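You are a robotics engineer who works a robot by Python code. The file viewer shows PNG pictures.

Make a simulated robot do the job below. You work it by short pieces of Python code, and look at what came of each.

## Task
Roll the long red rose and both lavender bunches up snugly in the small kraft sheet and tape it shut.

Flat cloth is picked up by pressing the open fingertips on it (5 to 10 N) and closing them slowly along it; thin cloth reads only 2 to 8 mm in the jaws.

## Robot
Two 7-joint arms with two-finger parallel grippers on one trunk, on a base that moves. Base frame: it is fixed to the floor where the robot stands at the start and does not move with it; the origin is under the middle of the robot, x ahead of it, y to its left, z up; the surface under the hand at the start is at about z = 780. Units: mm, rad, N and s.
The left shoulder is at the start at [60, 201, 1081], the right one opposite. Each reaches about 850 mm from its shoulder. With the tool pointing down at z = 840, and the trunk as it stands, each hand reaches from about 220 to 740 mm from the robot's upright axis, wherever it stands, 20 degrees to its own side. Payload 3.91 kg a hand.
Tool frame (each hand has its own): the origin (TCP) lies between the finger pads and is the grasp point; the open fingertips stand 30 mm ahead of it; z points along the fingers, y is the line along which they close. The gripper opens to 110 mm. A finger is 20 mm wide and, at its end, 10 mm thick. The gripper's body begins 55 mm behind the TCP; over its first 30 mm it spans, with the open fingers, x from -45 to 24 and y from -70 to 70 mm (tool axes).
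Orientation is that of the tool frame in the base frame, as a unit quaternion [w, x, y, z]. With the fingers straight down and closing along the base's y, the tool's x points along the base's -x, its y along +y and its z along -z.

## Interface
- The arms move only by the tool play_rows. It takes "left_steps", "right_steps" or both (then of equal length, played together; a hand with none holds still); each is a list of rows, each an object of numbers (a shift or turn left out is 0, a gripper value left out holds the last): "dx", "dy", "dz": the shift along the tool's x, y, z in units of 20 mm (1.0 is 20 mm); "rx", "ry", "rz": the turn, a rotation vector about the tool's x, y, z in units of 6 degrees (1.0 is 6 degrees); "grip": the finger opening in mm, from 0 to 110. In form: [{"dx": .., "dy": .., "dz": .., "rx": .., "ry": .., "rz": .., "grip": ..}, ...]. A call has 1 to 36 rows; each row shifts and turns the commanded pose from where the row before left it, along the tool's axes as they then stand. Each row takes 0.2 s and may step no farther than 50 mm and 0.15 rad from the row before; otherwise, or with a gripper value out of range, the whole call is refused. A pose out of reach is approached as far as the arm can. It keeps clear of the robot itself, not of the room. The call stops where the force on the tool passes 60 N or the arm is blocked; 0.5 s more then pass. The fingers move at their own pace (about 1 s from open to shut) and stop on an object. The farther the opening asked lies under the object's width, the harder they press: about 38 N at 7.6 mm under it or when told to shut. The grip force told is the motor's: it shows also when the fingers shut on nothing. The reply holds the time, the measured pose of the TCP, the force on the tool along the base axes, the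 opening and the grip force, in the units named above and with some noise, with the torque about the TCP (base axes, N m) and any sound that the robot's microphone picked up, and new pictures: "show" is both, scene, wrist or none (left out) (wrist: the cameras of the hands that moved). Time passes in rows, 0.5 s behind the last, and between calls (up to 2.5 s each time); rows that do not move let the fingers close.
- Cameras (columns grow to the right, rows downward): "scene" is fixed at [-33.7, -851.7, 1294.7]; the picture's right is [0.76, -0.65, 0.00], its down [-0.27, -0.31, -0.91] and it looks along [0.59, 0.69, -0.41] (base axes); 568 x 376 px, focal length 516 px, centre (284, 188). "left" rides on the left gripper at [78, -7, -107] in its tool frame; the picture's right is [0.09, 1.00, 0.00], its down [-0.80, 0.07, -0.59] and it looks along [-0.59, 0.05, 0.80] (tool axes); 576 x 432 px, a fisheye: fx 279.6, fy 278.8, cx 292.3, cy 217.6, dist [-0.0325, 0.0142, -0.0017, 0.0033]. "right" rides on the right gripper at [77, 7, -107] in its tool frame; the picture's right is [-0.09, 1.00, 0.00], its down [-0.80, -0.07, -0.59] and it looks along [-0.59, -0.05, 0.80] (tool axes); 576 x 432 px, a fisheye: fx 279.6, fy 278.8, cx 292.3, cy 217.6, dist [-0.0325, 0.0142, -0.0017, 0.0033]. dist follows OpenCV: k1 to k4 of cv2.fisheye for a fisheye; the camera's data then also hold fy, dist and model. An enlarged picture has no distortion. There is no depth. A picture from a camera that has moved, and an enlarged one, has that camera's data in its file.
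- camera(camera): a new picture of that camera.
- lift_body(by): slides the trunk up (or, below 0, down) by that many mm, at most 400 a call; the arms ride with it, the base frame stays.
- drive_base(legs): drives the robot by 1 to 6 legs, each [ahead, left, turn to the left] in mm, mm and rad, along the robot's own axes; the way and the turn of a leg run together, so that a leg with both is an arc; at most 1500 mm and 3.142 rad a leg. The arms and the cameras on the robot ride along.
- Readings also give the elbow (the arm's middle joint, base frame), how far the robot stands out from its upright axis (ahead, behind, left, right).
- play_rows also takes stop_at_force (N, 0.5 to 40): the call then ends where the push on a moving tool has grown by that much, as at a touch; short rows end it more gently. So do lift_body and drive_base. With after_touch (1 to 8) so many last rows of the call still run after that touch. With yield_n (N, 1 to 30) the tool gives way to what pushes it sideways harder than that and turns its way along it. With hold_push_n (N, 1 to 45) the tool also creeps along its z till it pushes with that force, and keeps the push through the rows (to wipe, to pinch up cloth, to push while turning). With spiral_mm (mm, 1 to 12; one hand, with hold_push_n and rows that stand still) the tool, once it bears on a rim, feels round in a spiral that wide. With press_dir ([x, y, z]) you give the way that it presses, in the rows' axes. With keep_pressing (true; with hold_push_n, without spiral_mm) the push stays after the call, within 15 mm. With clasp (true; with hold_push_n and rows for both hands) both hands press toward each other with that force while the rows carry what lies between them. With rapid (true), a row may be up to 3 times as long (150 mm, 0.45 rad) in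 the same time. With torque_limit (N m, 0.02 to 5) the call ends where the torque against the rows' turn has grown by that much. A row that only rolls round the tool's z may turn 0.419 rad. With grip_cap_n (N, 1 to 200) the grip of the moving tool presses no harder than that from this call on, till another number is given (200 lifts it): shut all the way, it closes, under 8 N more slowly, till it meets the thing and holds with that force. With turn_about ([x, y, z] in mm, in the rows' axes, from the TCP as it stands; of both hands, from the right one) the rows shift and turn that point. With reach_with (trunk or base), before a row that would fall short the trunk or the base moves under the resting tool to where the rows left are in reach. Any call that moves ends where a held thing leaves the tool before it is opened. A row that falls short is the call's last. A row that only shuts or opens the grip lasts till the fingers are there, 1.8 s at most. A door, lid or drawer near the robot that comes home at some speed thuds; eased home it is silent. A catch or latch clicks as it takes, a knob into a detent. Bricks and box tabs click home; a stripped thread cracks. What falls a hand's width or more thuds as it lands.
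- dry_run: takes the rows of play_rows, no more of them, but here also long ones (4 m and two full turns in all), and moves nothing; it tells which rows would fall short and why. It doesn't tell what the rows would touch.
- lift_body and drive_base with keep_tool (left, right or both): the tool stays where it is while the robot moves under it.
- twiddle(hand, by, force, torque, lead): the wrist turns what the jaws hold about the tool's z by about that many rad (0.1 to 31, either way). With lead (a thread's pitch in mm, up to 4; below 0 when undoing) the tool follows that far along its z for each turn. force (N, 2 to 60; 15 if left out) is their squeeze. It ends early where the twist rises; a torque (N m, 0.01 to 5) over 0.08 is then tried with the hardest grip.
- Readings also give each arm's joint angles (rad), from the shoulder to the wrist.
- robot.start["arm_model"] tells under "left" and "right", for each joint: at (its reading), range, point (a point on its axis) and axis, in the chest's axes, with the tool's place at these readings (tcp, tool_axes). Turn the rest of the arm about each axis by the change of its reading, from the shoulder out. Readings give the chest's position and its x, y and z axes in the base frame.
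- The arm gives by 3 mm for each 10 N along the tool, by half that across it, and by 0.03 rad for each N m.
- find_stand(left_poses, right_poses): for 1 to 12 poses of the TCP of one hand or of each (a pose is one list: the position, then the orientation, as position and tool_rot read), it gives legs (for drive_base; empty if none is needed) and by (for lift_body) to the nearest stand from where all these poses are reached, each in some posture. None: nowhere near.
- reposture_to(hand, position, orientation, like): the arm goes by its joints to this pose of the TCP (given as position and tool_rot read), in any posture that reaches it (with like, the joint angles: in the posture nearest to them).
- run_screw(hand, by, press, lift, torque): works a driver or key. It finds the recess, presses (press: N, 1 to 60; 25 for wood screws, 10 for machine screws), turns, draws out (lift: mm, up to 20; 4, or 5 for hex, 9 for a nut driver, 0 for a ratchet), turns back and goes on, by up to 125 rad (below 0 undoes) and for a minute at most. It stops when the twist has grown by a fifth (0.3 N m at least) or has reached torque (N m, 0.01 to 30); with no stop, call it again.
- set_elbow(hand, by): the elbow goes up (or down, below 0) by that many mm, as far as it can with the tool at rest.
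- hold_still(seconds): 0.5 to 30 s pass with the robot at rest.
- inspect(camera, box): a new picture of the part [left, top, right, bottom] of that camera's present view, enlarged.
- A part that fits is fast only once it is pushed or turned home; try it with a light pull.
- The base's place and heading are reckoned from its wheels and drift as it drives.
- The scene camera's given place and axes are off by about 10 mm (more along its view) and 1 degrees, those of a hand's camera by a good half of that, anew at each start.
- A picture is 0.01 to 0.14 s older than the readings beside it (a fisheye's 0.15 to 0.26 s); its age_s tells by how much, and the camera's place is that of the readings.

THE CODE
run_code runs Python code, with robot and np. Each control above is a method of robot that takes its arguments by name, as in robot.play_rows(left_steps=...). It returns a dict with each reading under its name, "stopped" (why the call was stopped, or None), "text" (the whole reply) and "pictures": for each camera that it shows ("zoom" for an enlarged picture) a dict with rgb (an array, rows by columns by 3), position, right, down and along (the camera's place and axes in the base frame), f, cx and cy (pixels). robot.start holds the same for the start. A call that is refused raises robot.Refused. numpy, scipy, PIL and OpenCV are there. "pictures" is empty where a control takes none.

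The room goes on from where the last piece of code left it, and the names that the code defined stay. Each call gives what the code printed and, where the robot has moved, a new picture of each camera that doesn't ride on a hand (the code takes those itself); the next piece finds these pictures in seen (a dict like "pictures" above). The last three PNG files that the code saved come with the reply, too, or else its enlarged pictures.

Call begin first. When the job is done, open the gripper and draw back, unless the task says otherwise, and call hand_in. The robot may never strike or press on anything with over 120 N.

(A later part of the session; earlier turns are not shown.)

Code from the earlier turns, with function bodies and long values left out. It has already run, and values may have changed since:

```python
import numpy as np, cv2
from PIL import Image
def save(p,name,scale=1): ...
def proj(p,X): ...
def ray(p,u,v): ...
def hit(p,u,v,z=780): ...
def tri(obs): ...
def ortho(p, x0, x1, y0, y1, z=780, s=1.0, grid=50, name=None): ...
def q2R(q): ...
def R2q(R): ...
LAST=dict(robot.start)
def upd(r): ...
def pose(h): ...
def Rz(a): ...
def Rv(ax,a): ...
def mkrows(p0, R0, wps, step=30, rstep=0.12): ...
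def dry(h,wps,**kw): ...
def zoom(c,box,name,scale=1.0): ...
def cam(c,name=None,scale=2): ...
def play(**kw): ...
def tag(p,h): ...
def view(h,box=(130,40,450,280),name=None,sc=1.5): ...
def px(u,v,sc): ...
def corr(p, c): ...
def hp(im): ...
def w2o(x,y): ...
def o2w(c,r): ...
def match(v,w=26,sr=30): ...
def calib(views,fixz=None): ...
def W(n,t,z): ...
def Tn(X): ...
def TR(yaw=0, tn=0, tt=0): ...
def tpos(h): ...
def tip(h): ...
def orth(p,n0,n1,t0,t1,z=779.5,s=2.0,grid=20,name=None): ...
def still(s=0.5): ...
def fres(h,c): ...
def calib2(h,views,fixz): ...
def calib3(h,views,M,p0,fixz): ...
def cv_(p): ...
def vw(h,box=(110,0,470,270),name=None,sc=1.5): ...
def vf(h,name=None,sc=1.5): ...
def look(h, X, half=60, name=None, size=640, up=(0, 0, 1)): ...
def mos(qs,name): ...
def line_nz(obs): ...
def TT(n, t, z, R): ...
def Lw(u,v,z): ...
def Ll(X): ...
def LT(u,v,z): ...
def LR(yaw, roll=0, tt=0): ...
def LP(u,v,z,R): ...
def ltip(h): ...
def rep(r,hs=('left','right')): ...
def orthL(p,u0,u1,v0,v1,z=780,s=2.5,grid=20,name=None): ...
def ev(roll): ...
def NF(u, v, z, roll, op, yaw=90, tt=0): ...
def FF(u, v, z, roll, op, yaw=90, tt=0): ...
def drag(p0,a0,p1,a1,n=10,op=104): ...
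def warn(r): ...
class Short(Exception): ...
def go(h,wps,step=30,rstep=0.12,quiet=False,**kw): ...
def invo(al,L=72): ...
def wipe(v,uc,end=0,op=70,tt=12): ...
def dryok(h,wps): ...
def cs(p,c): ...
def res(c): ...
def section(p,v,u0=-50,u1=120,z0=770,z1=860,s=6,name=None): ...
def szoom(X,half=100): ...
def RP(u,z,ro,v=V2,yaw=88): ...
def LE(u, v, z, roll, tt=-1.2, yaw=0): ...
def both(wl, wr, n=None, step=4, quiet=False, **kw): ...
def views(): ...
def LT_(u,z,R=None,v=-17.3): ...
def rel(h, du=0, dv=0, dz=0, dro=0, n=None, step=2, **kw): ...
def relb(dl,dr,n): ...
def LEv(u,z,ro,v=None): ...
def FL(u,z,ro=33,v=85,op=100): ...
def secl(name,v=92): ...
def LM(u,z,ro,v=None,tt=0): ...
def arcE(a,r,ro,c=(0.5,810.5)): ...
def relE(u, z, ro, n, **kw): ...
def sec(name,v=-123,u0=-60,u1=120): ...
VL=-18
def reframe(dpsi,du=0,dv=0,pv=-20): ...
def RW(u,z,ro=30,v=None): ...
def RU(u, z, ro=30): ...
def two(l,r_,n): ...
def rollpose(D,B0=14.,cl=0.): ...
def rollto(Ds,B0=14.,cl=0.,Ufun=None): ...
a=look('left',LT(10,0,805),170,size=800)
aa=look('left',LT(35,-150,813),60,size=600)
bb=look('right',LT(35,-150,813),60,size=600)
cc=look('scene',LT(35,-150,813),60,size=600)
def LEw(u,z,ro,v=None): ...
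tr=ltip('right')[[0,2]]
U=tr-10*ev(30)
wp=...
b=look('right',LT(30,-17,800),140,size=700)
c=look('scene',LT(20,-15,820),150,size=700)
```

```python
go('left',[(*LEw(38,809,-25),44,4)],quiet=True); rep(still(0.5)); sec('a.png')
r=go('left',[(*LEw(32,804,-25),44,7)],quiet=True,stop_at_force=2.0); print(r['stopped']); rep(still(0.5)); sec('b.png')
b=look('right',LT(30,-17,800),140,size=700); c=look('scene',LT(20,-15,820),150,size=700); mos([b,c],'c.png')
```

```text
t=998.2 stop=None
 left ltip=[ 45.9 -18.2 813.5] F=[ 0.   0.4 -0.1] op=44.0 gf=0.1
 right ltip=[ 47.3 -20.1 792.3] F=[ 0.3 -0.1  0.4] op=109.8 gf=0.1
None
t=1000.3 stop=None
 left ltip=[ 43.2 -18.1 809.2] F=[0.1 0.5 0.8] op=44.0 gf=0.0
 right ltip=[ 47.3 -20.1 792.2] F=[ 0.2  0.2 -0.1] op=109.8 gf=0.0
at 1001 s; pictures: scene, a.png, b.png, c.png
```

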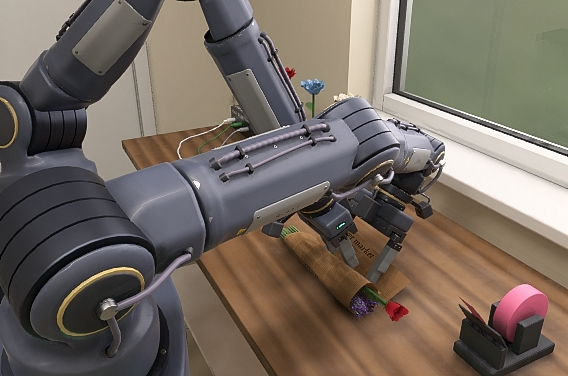

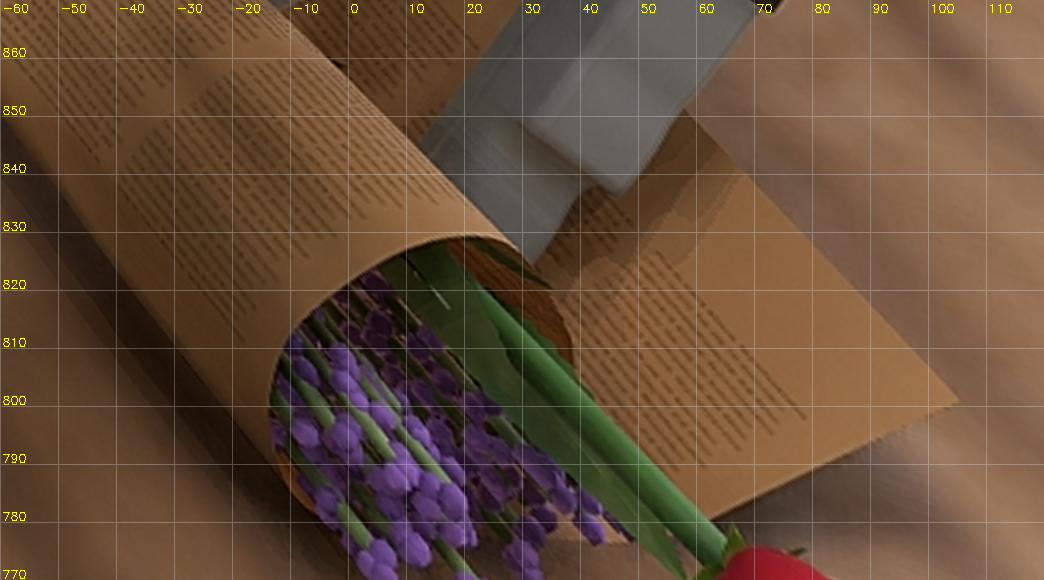

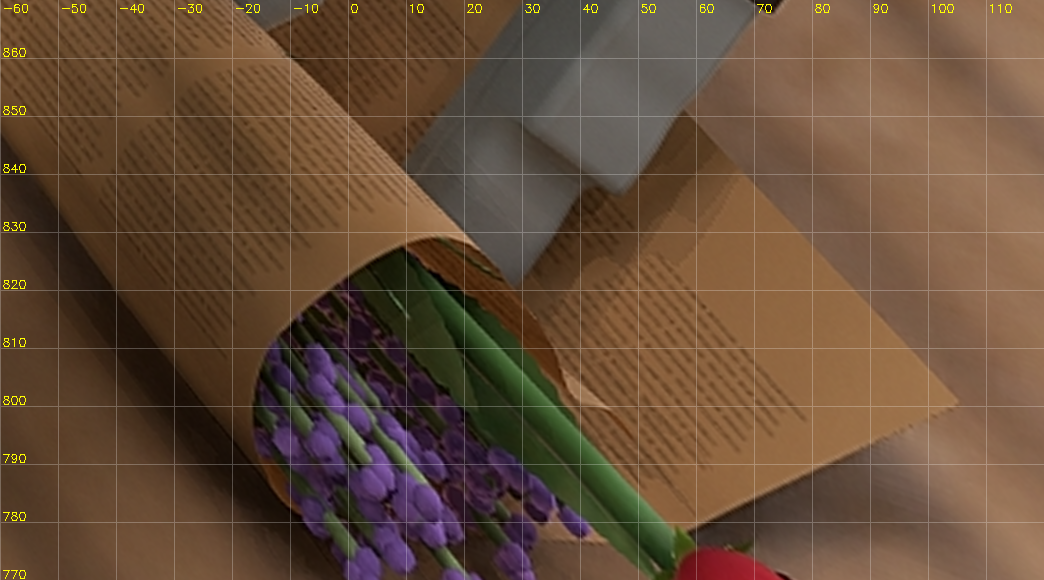

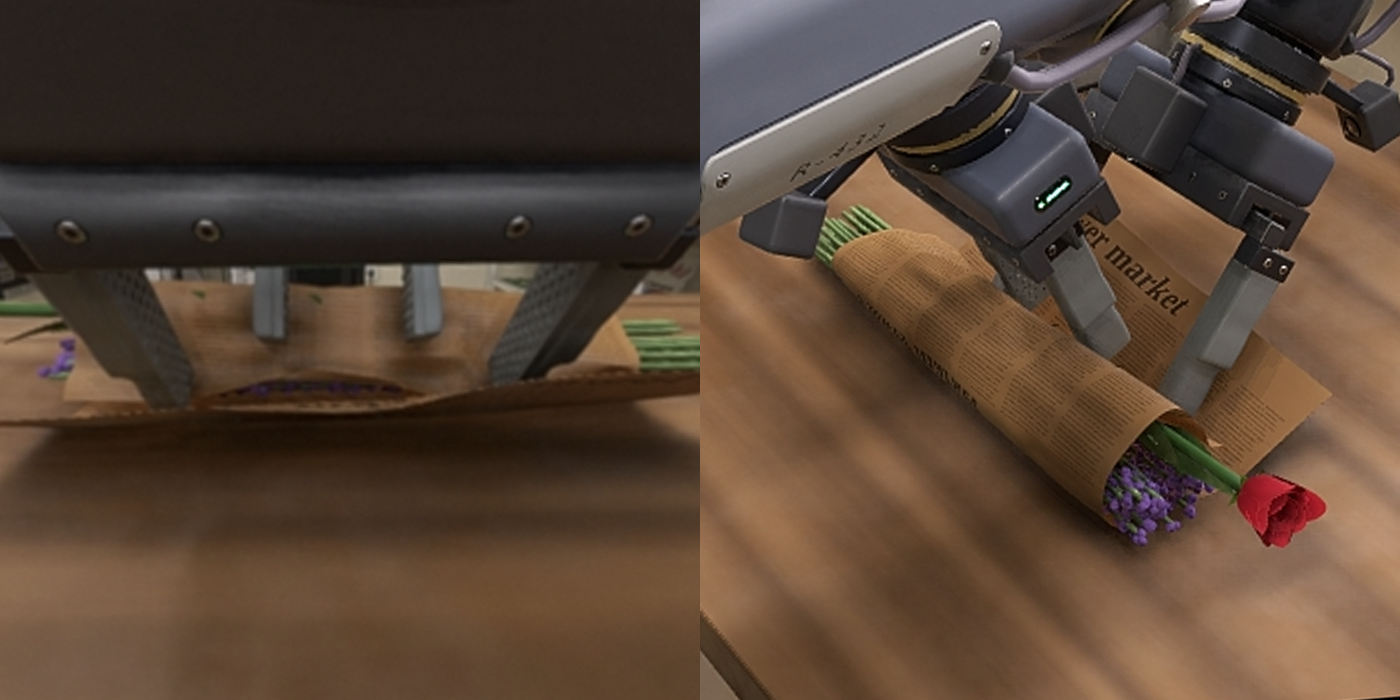

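```python
r=relb((0,0,-6),(-4.5,0,-3.5),5); rep(still(0.5)); sec('a.png')
b=look('right',LT(30,-17,795),120,size=900,name='b.png')
```

```text
t=1002.5 stop=None
 left ltip=[ 41.2 -19.1 803. ] F=[0.7 0.4 2.1] op=44.0 gf=0.1
 right ltip=[ 43.1 -20.  789.2] F=[0.2 0.1 0.3] op=109.8 gf=0.0
at 1003 s; pictures: scene, a.png, b.png
```

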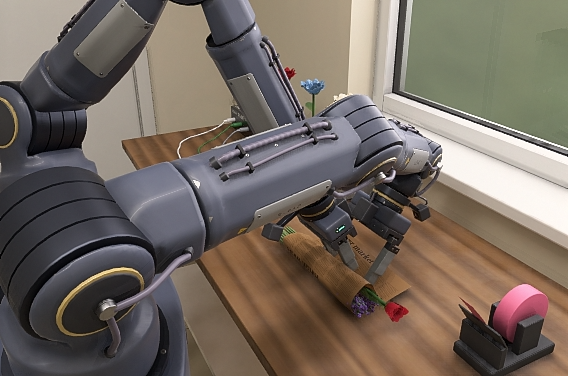

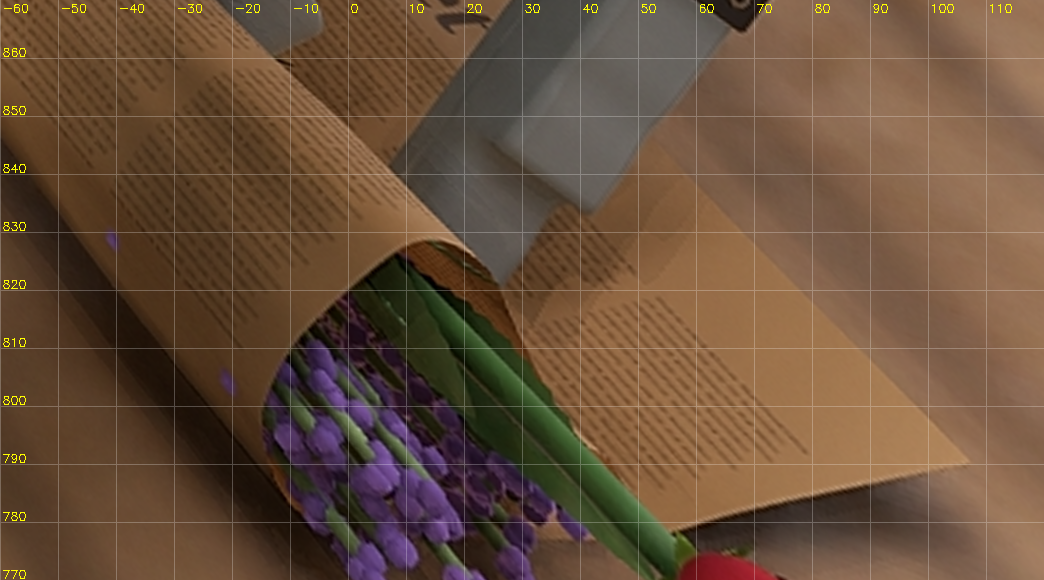

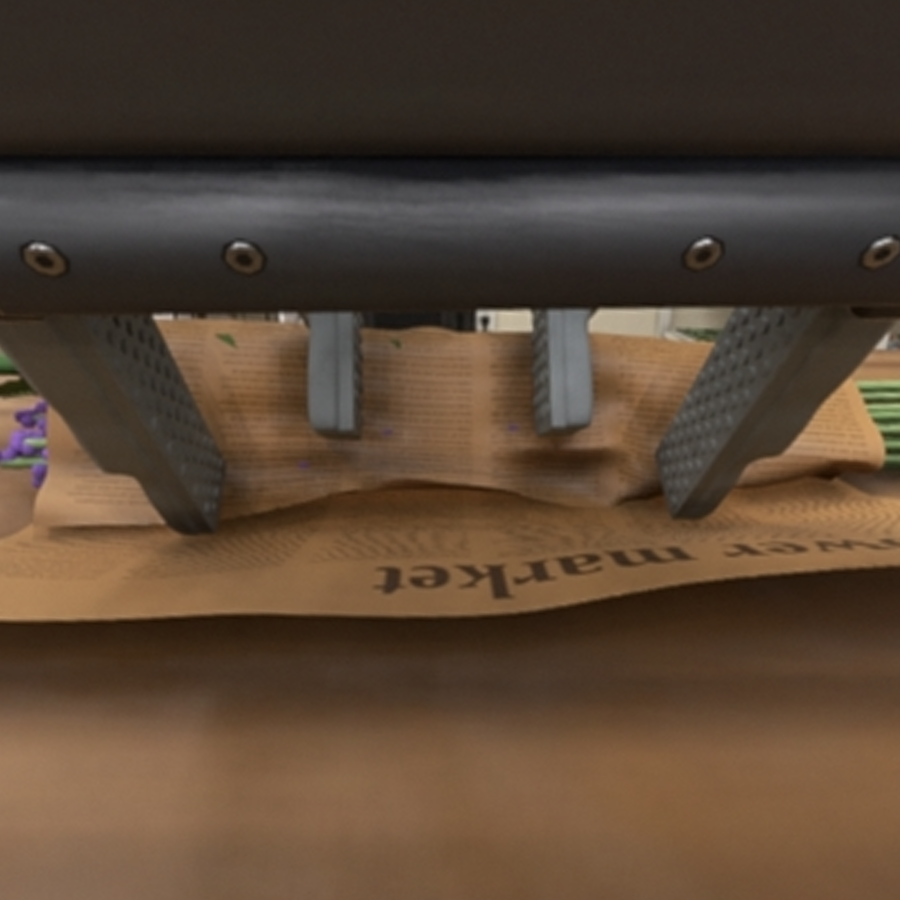

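```python
rel('left',dz=0.5,n=1)
for ro in (30,24,18):
    wp=[(*RU(50,800,35),None,4),(*RU(80,832,ro),None,5),(*RU(112,828,ro),None,5),(*RU(112,783+20*np.sin(np.radians(ro)),ro),None,5)]
    ok=dryok('right',wp); print(ro,ok)
    if ok: break
```

```text
right hand would fall short: row 11, 12, 13, 14, 18 (row 11: joint 4 at its end (1 is at the shoulder); short by 6.0 mm and 0.0 rad; no clear posture reaches the last pose from here; it does with the base 100.0 mm ahead and 0.0 to the left; it does with the tool turned by [0.227, -0.436, -0.192] rad about the base axes; with reach_with the robot looks for a place from which the rows are in reach)
30 False
right hand would fall short: row 14 (row 14: joint 4 at its end (1 is at the shoulder); short by 4.0 mm and 0.0 rad; no clear posture reaches the last pose from here; it does with the base 100.0 mm ahead and 0.0 to the left; it does with the tool turned by [0.244, -0.436, -0.157] rad about the base axes; with reach_with the robot looks for a place from which the rows are in reach)
24 False
18 True
at 1003 s; pictures: scene
```

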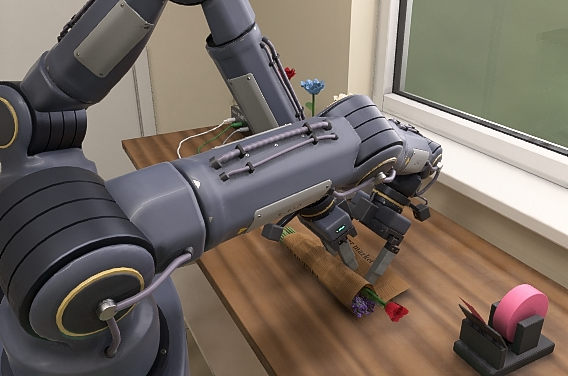

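```python
go('right',wp[:3],quiet=True); rep(still(0.5)); sec('a.png')
b=look('right',LT(50,-17,795),140,size=900,name='b.png')
```

```text
t=1007.4 stop=None
 left ltip=[ 41.3 -18.9 803.3] F=[ 0.1 -0.2  0.8] op=44.0 gf=0.0
 right ltip=[122.2 -19.8 823.3] F=[ 0.2 -0.2  0.2] op=109.8 gf=0.0
at 1007 s; pictures: scene, a.png, b.png
```

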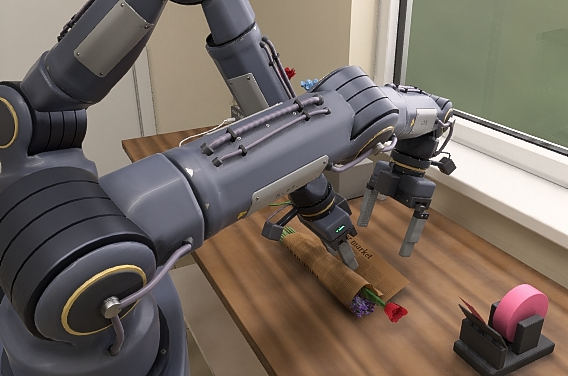

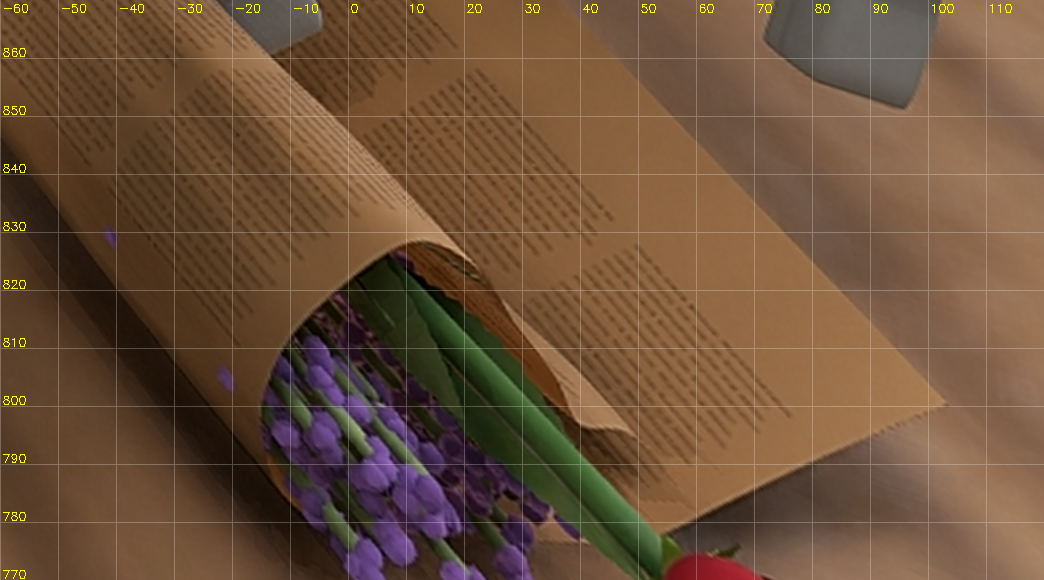

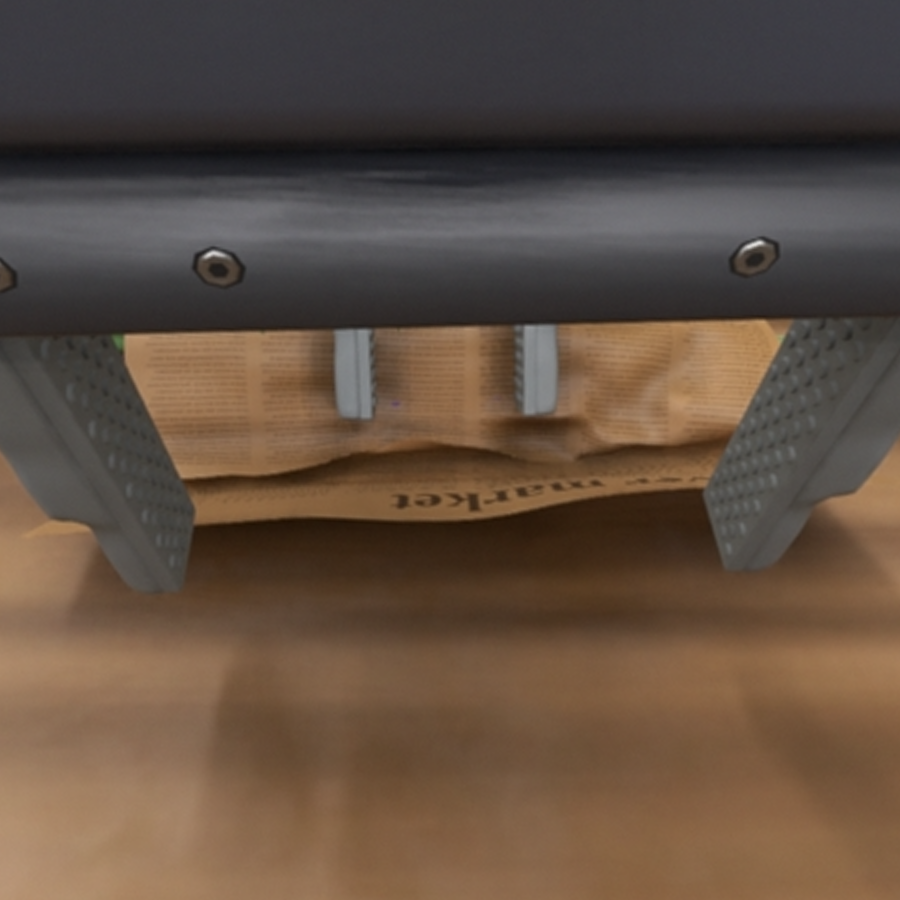

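```python
wp=[(*RU(111,790,18),None,6),(*RU(99,791,18),None,5),(*RU(92,803,19),None,5),(*RU(83,814,22),None,5),(*RU(74,821,25),None,4)]
print(dryok('right',wp)); go('right',wp,quiet=True); rep(still(0.5)); sec('a.png')
wp=[(*RU(62,808,28),None,6),(*RU(49,793.5,28),None,7)]
go('right',wp,quiet=True); rep(still(0.5)); sec('b.png')
b=look('right',LT(40,-17,805),140,size=700); c=look('scene',LT(20,-15,820),150,size=700); mos([b,c],'c.png')
```

```text
True
t=1013.2 stop=None
 left ltip=[ 41.3 -18.9 803.2] F=[0.2 0.1 0.5] op=44.0 gf=0.0
 right ltip=[ 82.7 -20.8 817.3] F=[ 0.1  0.3 -0. ] op=109.8 gf=0.0
t=1016.6 stop=None
 left ltip=[ 41.2 -18.9 803.1] F=[ 0.  -0.2  0.2] op=44.0 gf=0.0
 right ltip=[ 56.9 -20.  788.6] F=[0.  0.2 0.8] op=109.8 gf=0.2
at 1017 s; pictures: scene, a.png, b.png, c.png
```

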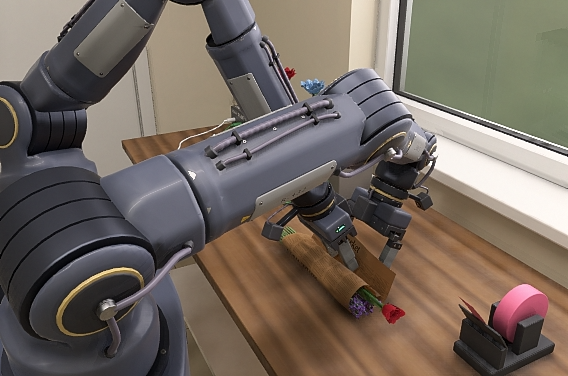

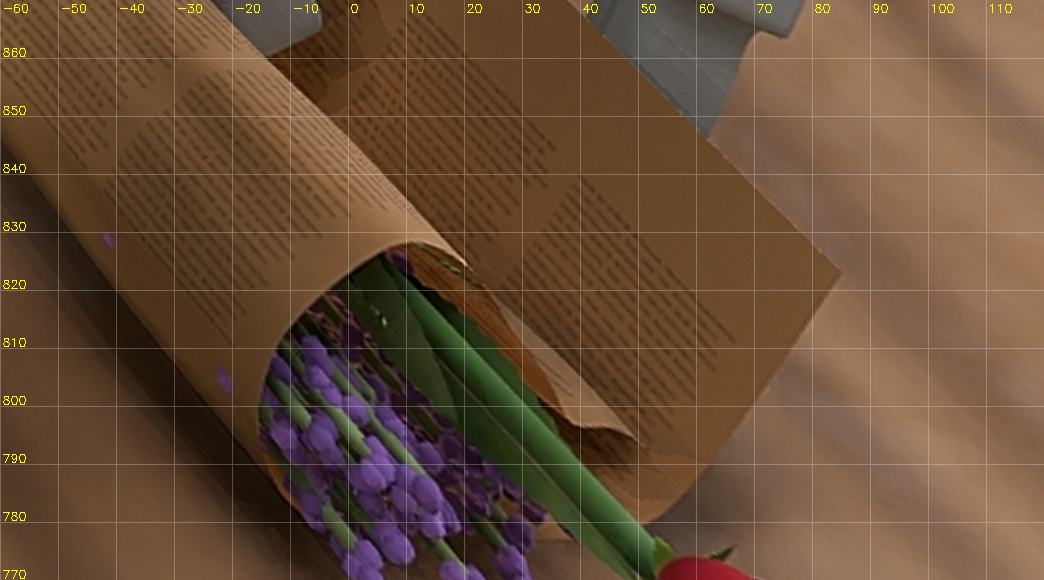

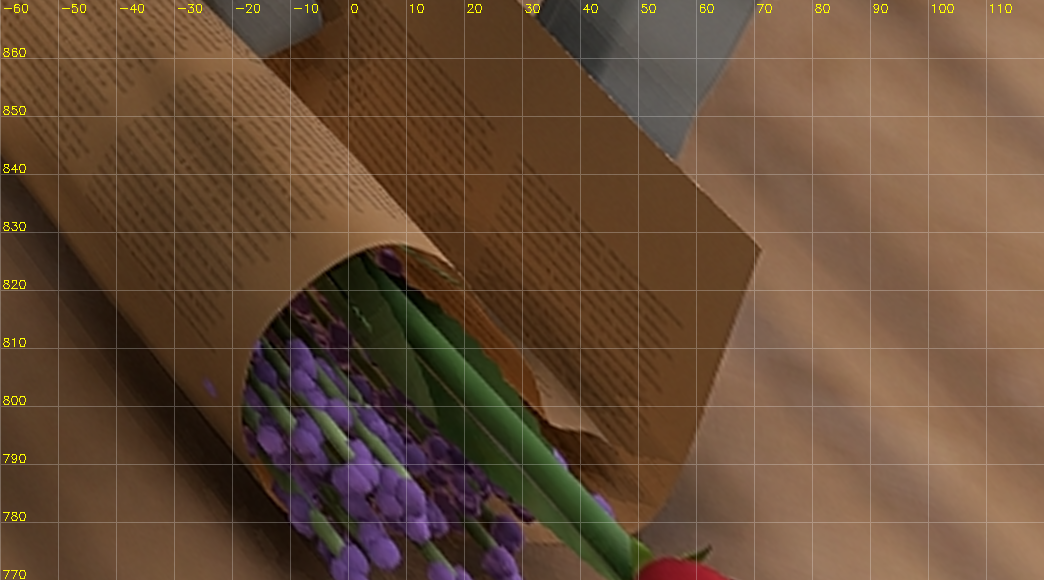

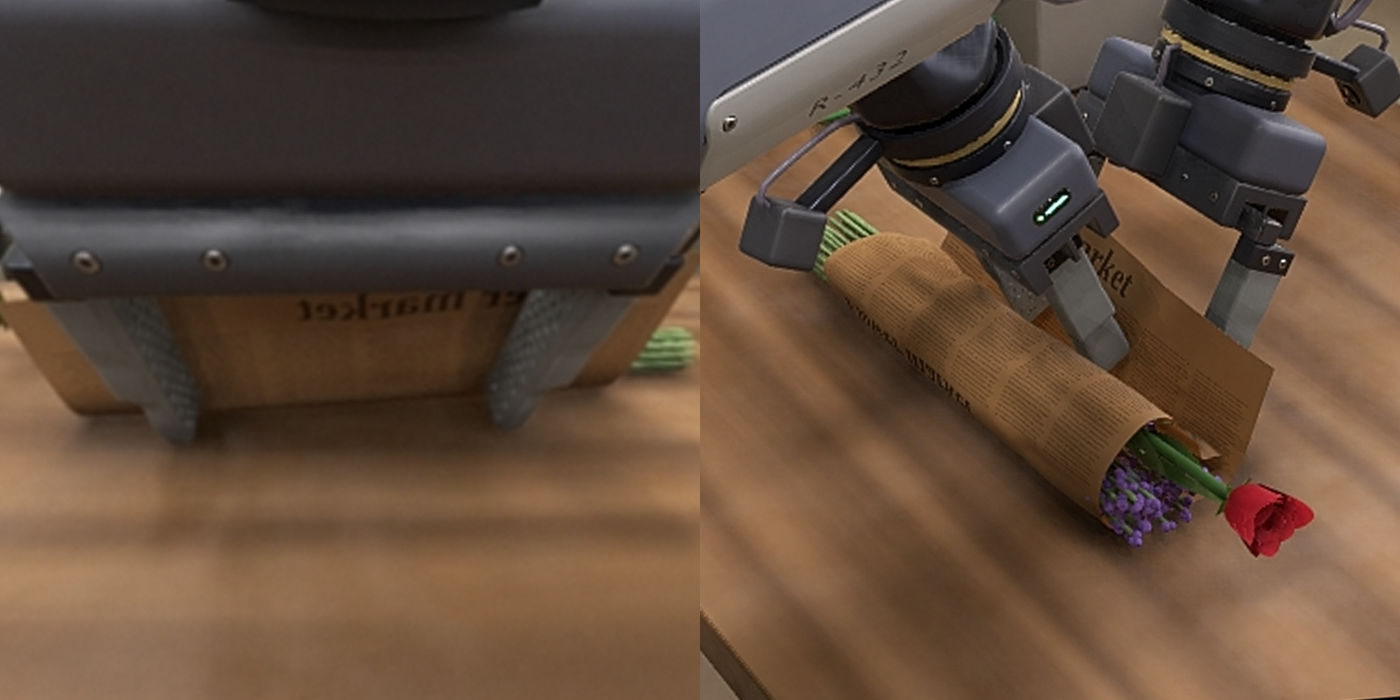

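```python
import inspect as _i
print(ltip('left'), ltip('right'))
sec('s1.png')
```

```text
[ 41.22834455 -18.94949223 803.13835039] [ 56.93309367 -19.98433776 788.59923341]
at 1017 s; pictures: s1.png
```

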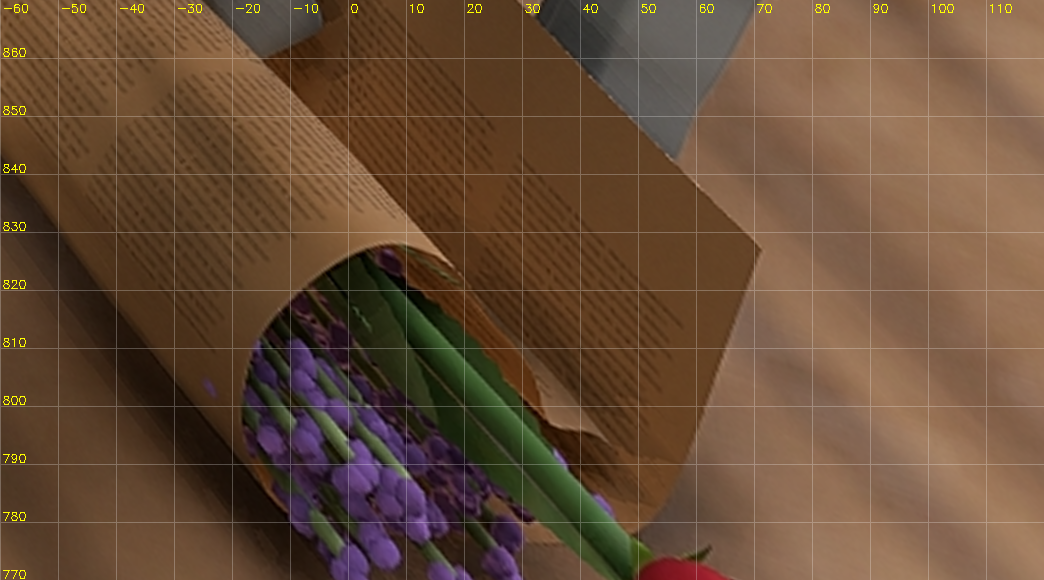

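```python
a=look('left',LT(35,-18,800),90,'l1.png')
b=look('right',LT(45,-18,800),100,'r1.png')
c=look('scene',LT(20,-18,830),170,'s2.png')
```

```text
at 1017 s; pictures: l1.png, r1.png, s2.png
```

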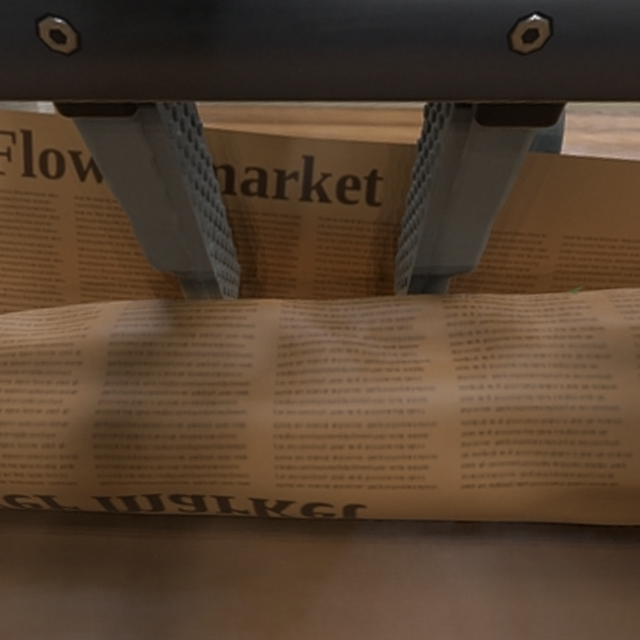

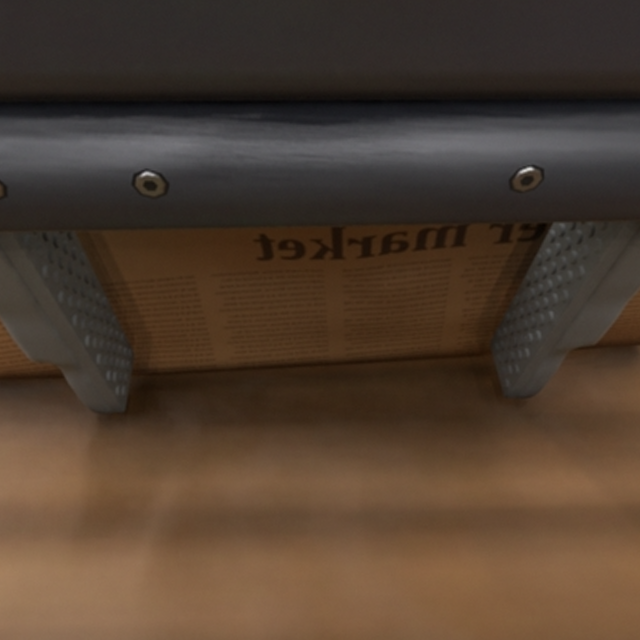

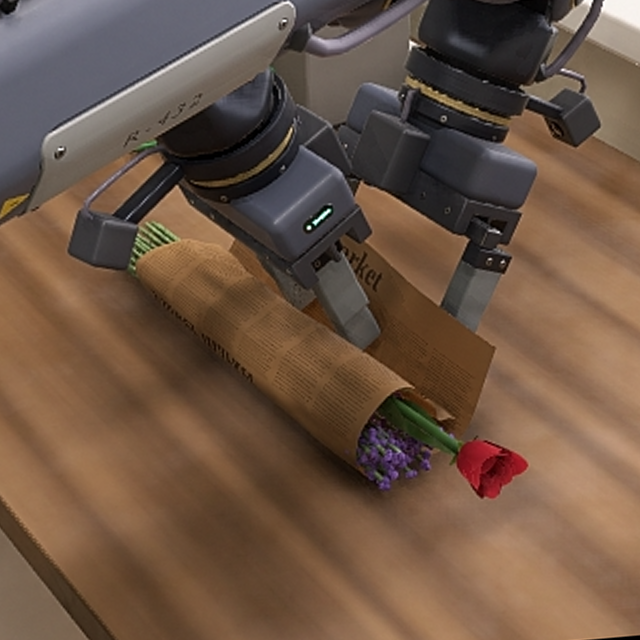

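```python
C=np.array([12.,812.]); r0=12.7; s0=20.4
def rollL(a,dr=0,ds=0):
    t=np.radians(a); n=np.array([np.cos(t),np.sin(t)]); d=np.array([np.sin(t),-np.cos(t)])
    s=s0+r0*np.radians(a-25)+ds
    m=C+(r0+dr+10)*n+s*d
    return (m[0],m[1],-a)
print(rollL(25),rollL(33),rollL(40))
def F2():
    r=still(0.5); rep(r); return r
two(rollL(32),(45,793.3,30),5); F2()
two(rollL(39),(41,793.5,32),5); F2()
sec('s1.png')
b=look('right',LT(45,-18,800),100,'r1.png')
a=look('left',LT(35,-18,800),90,'l1.png')
```

```text
(np.float64(41.19459930524222), np.float64(803.1047556859662), -25) (np.float64(43.114241837290805), np.float64(805.7672501333324), -33) (np.float64(44.639249910706546), np.float64(808.4169875290665), -40)
t=1018.8 stop=None
 left ltip=[ 43.1 -16.2 805.6] F=[-0.2 -0.4 -0.2] op=44.0 gf=0.0
 right ltip=[ 53.5 -20.5 786.2] F=[-0.1  0.  -0.2] op=109.8 gf=0.2
t=1020.8 stop=None
 left ltip=[ 45.6 -19.1 808.9] F=[ 0.1  0.6 -0.1] op=44.0 gf=0.1
 right ltip=[ 49.3 -18.9 790.4] F=[ 0.2  0.5 -0.1] op=109.8 gf=0.1
at 1021 s; pictures: scene, s1.png, r1.png, l1.png
```

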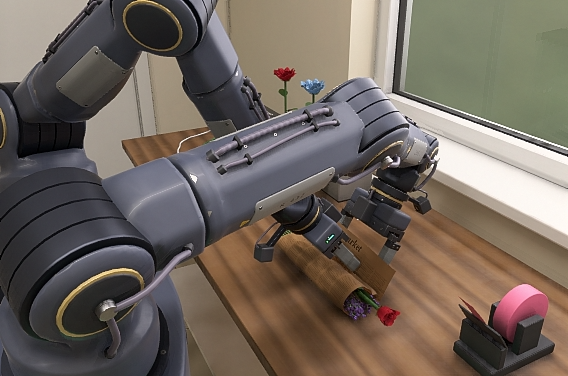

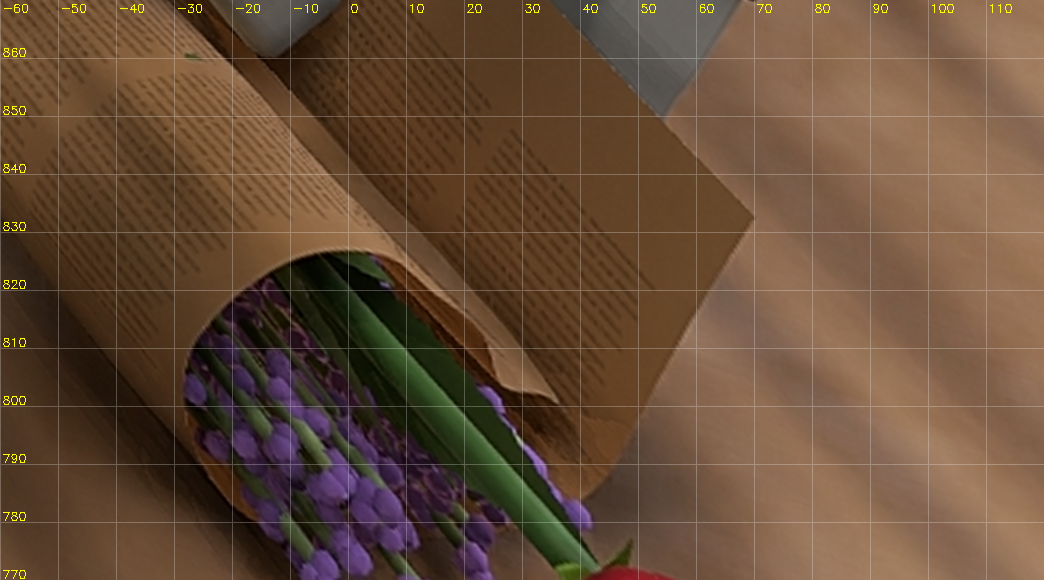

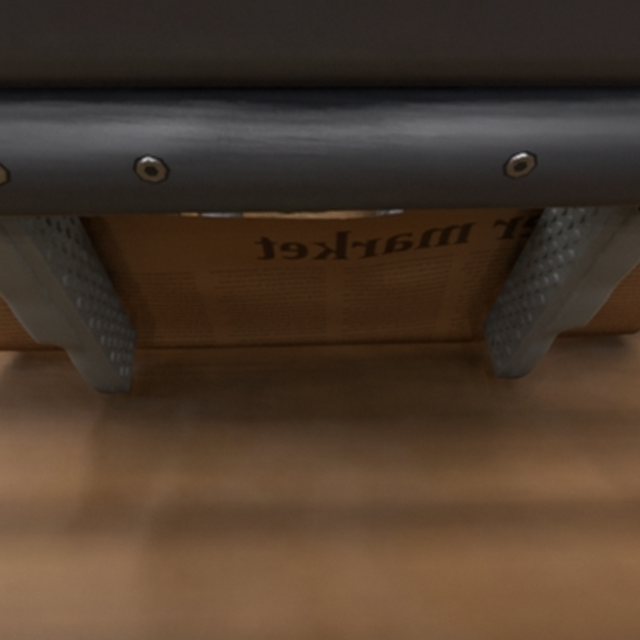

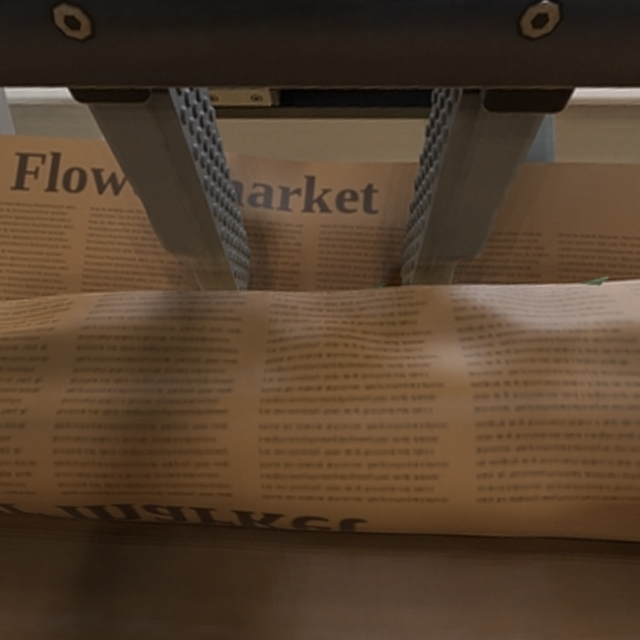

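```python
def LS(u,z,ro,yaw=-90,v=-20,tt=0):
    R=LR(yaw,ro,tt); return LP(u,v,z,R),R
w=[(*LM(25,833,-35),None,2),(*LM(4,836,-25),None,2),(*LS(2,834,-20,-45),None,4),(*LS(2,834,-20),None,4),(*LS(-5,803,-20),None,3),(*LS(-10,820,-35),None,3),(*LS(-20,818,-48),None,3)]
print(robot.dry_run(left_steps=mkrows(*pose('left'),w))['text'][:600])
print(LAST['left_joints'] if 'left_joints' in LAST else [k for k in LAST])
print([ (j['range']) for j in robot.start['arm_model']['left']['joints']] if 'joints' in robot.start['arm_model']['left'] else robot.start['arm_model']['left'].keys())
```

```text
every row is in reach
['stopped', 'text', 'time_s', 'left_position', 'left_tool_rot', 'left_contact_force', 'left_wrist_torque', 'left_opening', 'left_gripper_force', 'left_joint angles', 'left_elbow', 'right_position', 'right_tool_rot', 'right_contact_force', 'right_wrist_torque', 'right_opening', 'right_gripper_force', 'right_joint angles', 'right_elbow', 'trunk travel left (down, up)', 'robot x, y, heading', 'stands out', 'chest position', 'chest axes', 'pictures', 'arm_model', "right joints allow a turn about the tool's z of", 'left_mean force', 'right_mean force', "left joints allow a turn about the tool's z of", 'stopped in row 14 (left hand)', 'stopped in row 7 (right hand)', 'stopped in row 6 (right hand)', 'stopped in row 4 (left hand)', 'stopped in row 9 (right hand)', 'stopped in row 11 (right hand)', 'stopped in row 4 (right hand)', 'stopped in row 5 (right hand)', 'right hand out of reach, approached as far as the arm can', 'stopped in row 9 (left hand)', 'stopped in row 3 (right hand)', 'stopped in row 10 (right hand)']
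dict_keys(['at', 'range', 'point', 'axis', 'slides', 'tcp', 'tool_axes'])
at 1021 s; pictures: scene
```

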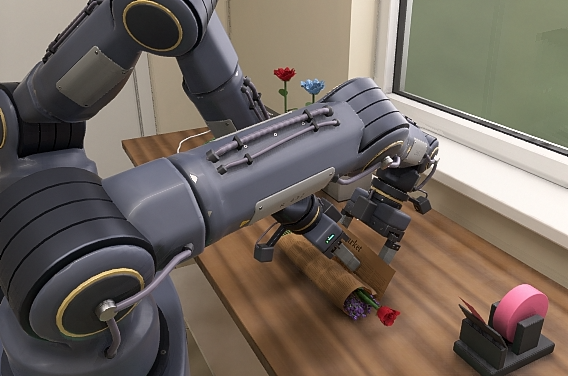

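```python
go('left',[(*LM(35,823,-39),None,4)],quiet=True); F2()
s1=sec(None)
go('left',[(*LM(22,832,-32),None,4),(*LM(12,835,-25),None,3)],quiet=True); F2()
s2=sec(None)
Image.fromarray(np.vstack([s1,s2])).save('s1.png')
a=look('left',LT(15,-18,815),110,'l1.png')
```

```text
t=1022.5 stop=None
 left ltip=[ 34.8 -17.7 821.4] F=[-0.1  0.1  0.1] op=44.0 gf=0.0
 right ltip=[ 49.3 -18.9 790.3] F=[ 0.1 -0.2 -0.5] op=109.8 gf=0.1
t=1024.9 stop=None
 left ltip=[ 12.8 -18.1 835.8] F=[-0.3 -0.2 -0.3] op=44.0 gf=0.1
 right ltip=[ 49.3 -18.7 790.4] F=[ 0.1  0.2 -0.1] op=109.8 gf=0.0
at 1025 s; pictures: scene, s1.png, l1.png
```

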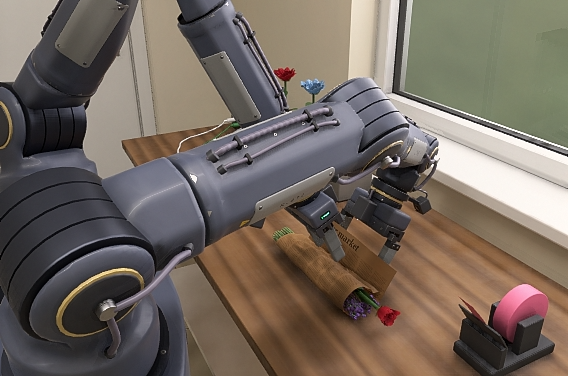

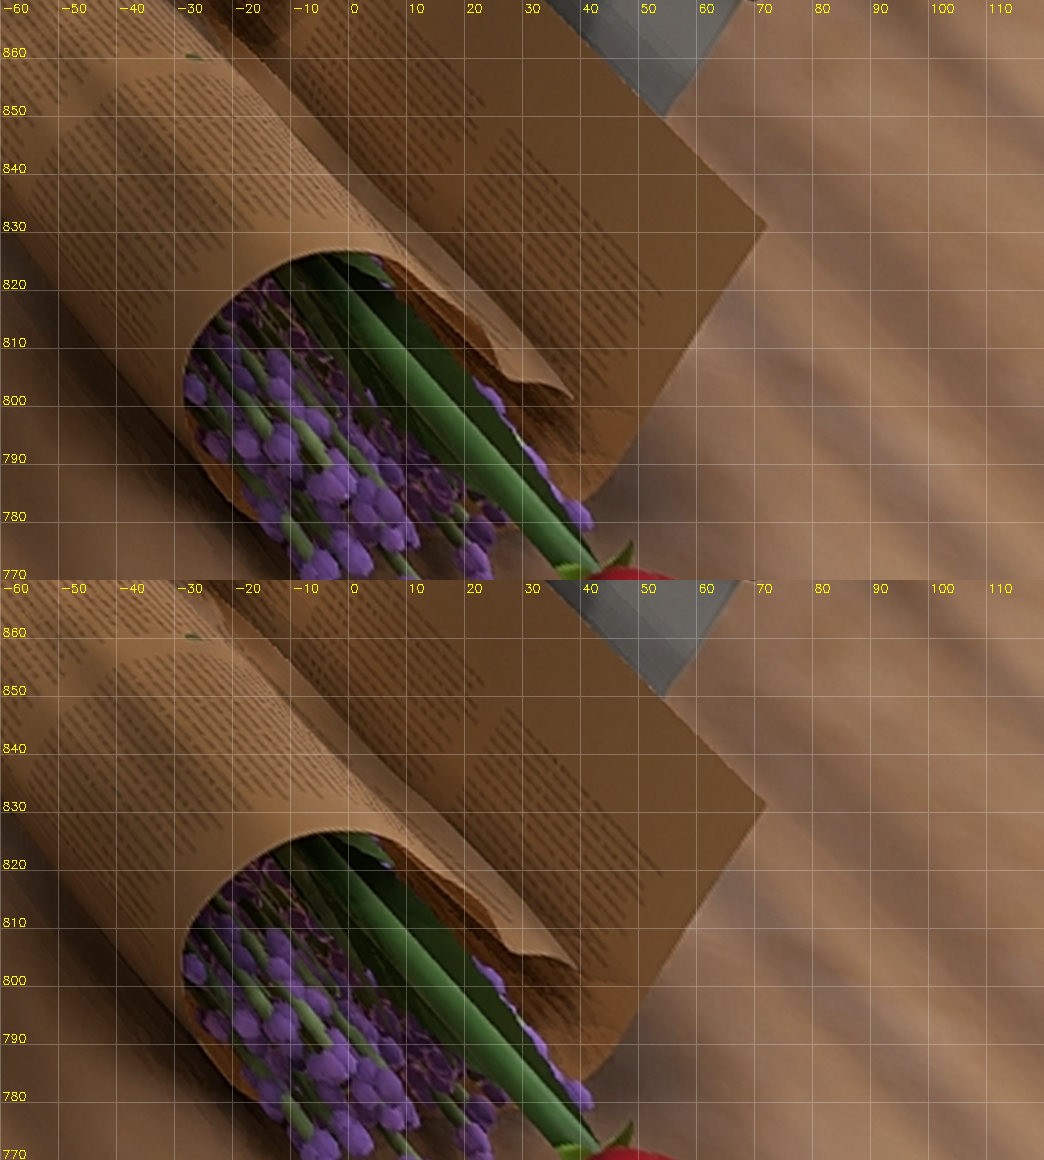

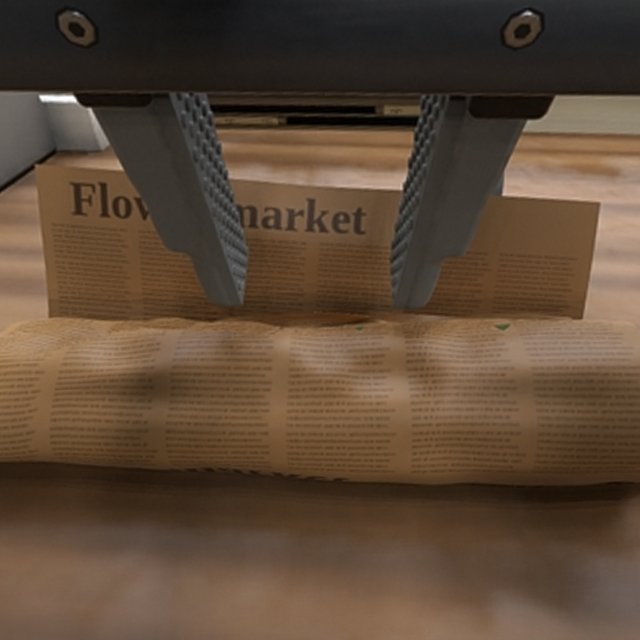

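```python
go('left',[(*LM(0,865,-22),None,3),(*LS(-5,868,-18,v=-10),60,14)],quiet=True); F2()
s1=sec('s1.png')
a=look('left',LT(15,-18,805),130,'l1.png',size=900)
p=cam('left'); save(p,'l2.png')
```

```text
t=1029.2 stop=None
 left ltip=[ -6.3  -9.2 866.2] F=[ 0.2 -0.2 -0.2] op=60.1 gf=0.1
 right ltip=[ 49.6 -18.3 790.5] F=[ 0.  -0.  -0.1] op=109.8 gf=0.1
at 1029 s; pictures: scene, s1.png, l1.png, l2.png
```

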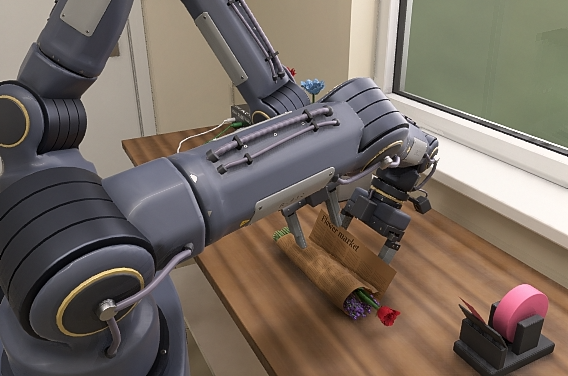

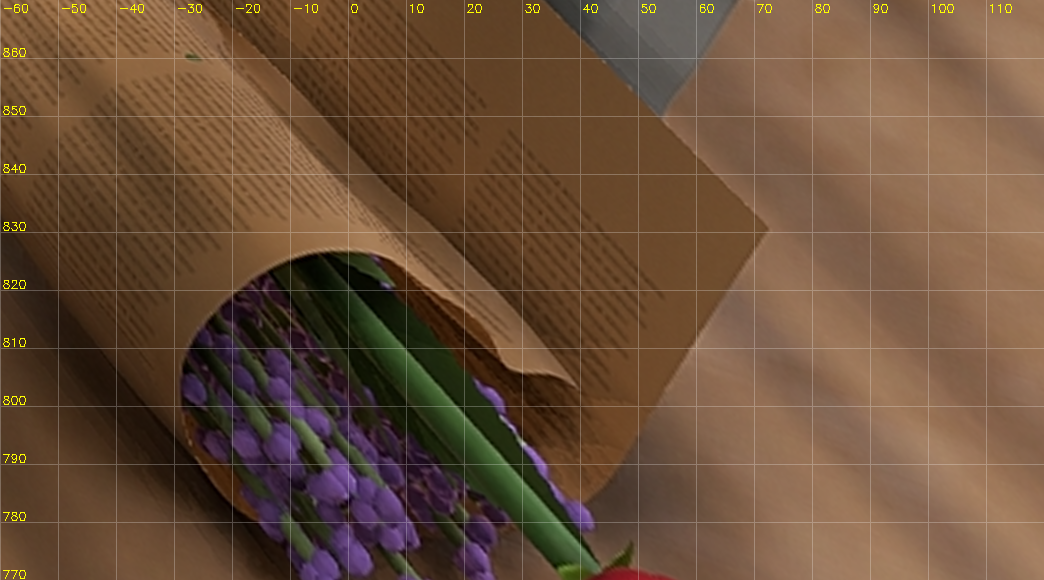

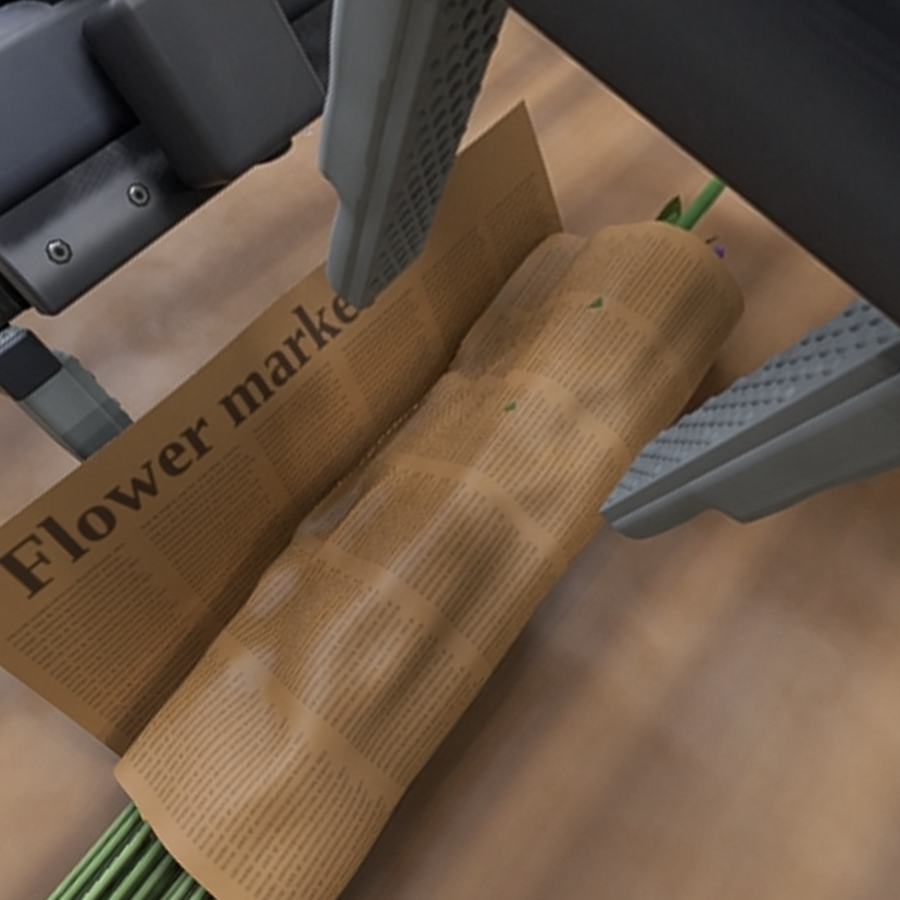

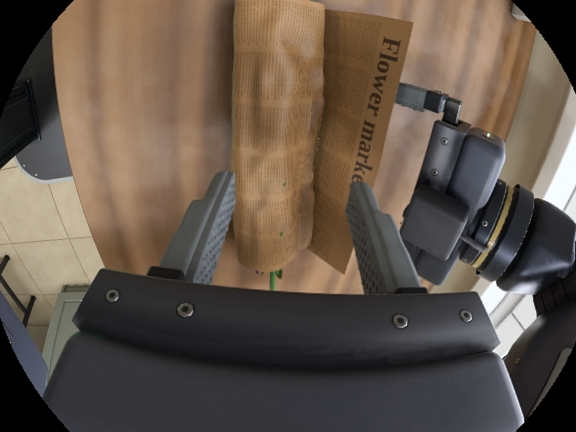

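```python
R=LR(-90,0,-25)
go('left',[(*LS(-5,872,-10,v=70,tt=-15),60,5),(LP(3,130,850,R),R,60,5)],quiet=True); F2()
a=secl('l1.png',94)
b=look('left',LT(20,20,805),130,'l2.png',size=900)
```

```text
t=1032.7 stop=None
 left ltip=[  4.2 127.7 849.9] F=[-0.1 -0.3 -0.1] op=60.1 gf=0.0
 right ltip=[ 48.9 -18.7 788.8] F=[-0.3  0.2 -0.1] op=109.8 gf=0.0
at 1033 s; pictures: scene, l1.png, l2.png
```

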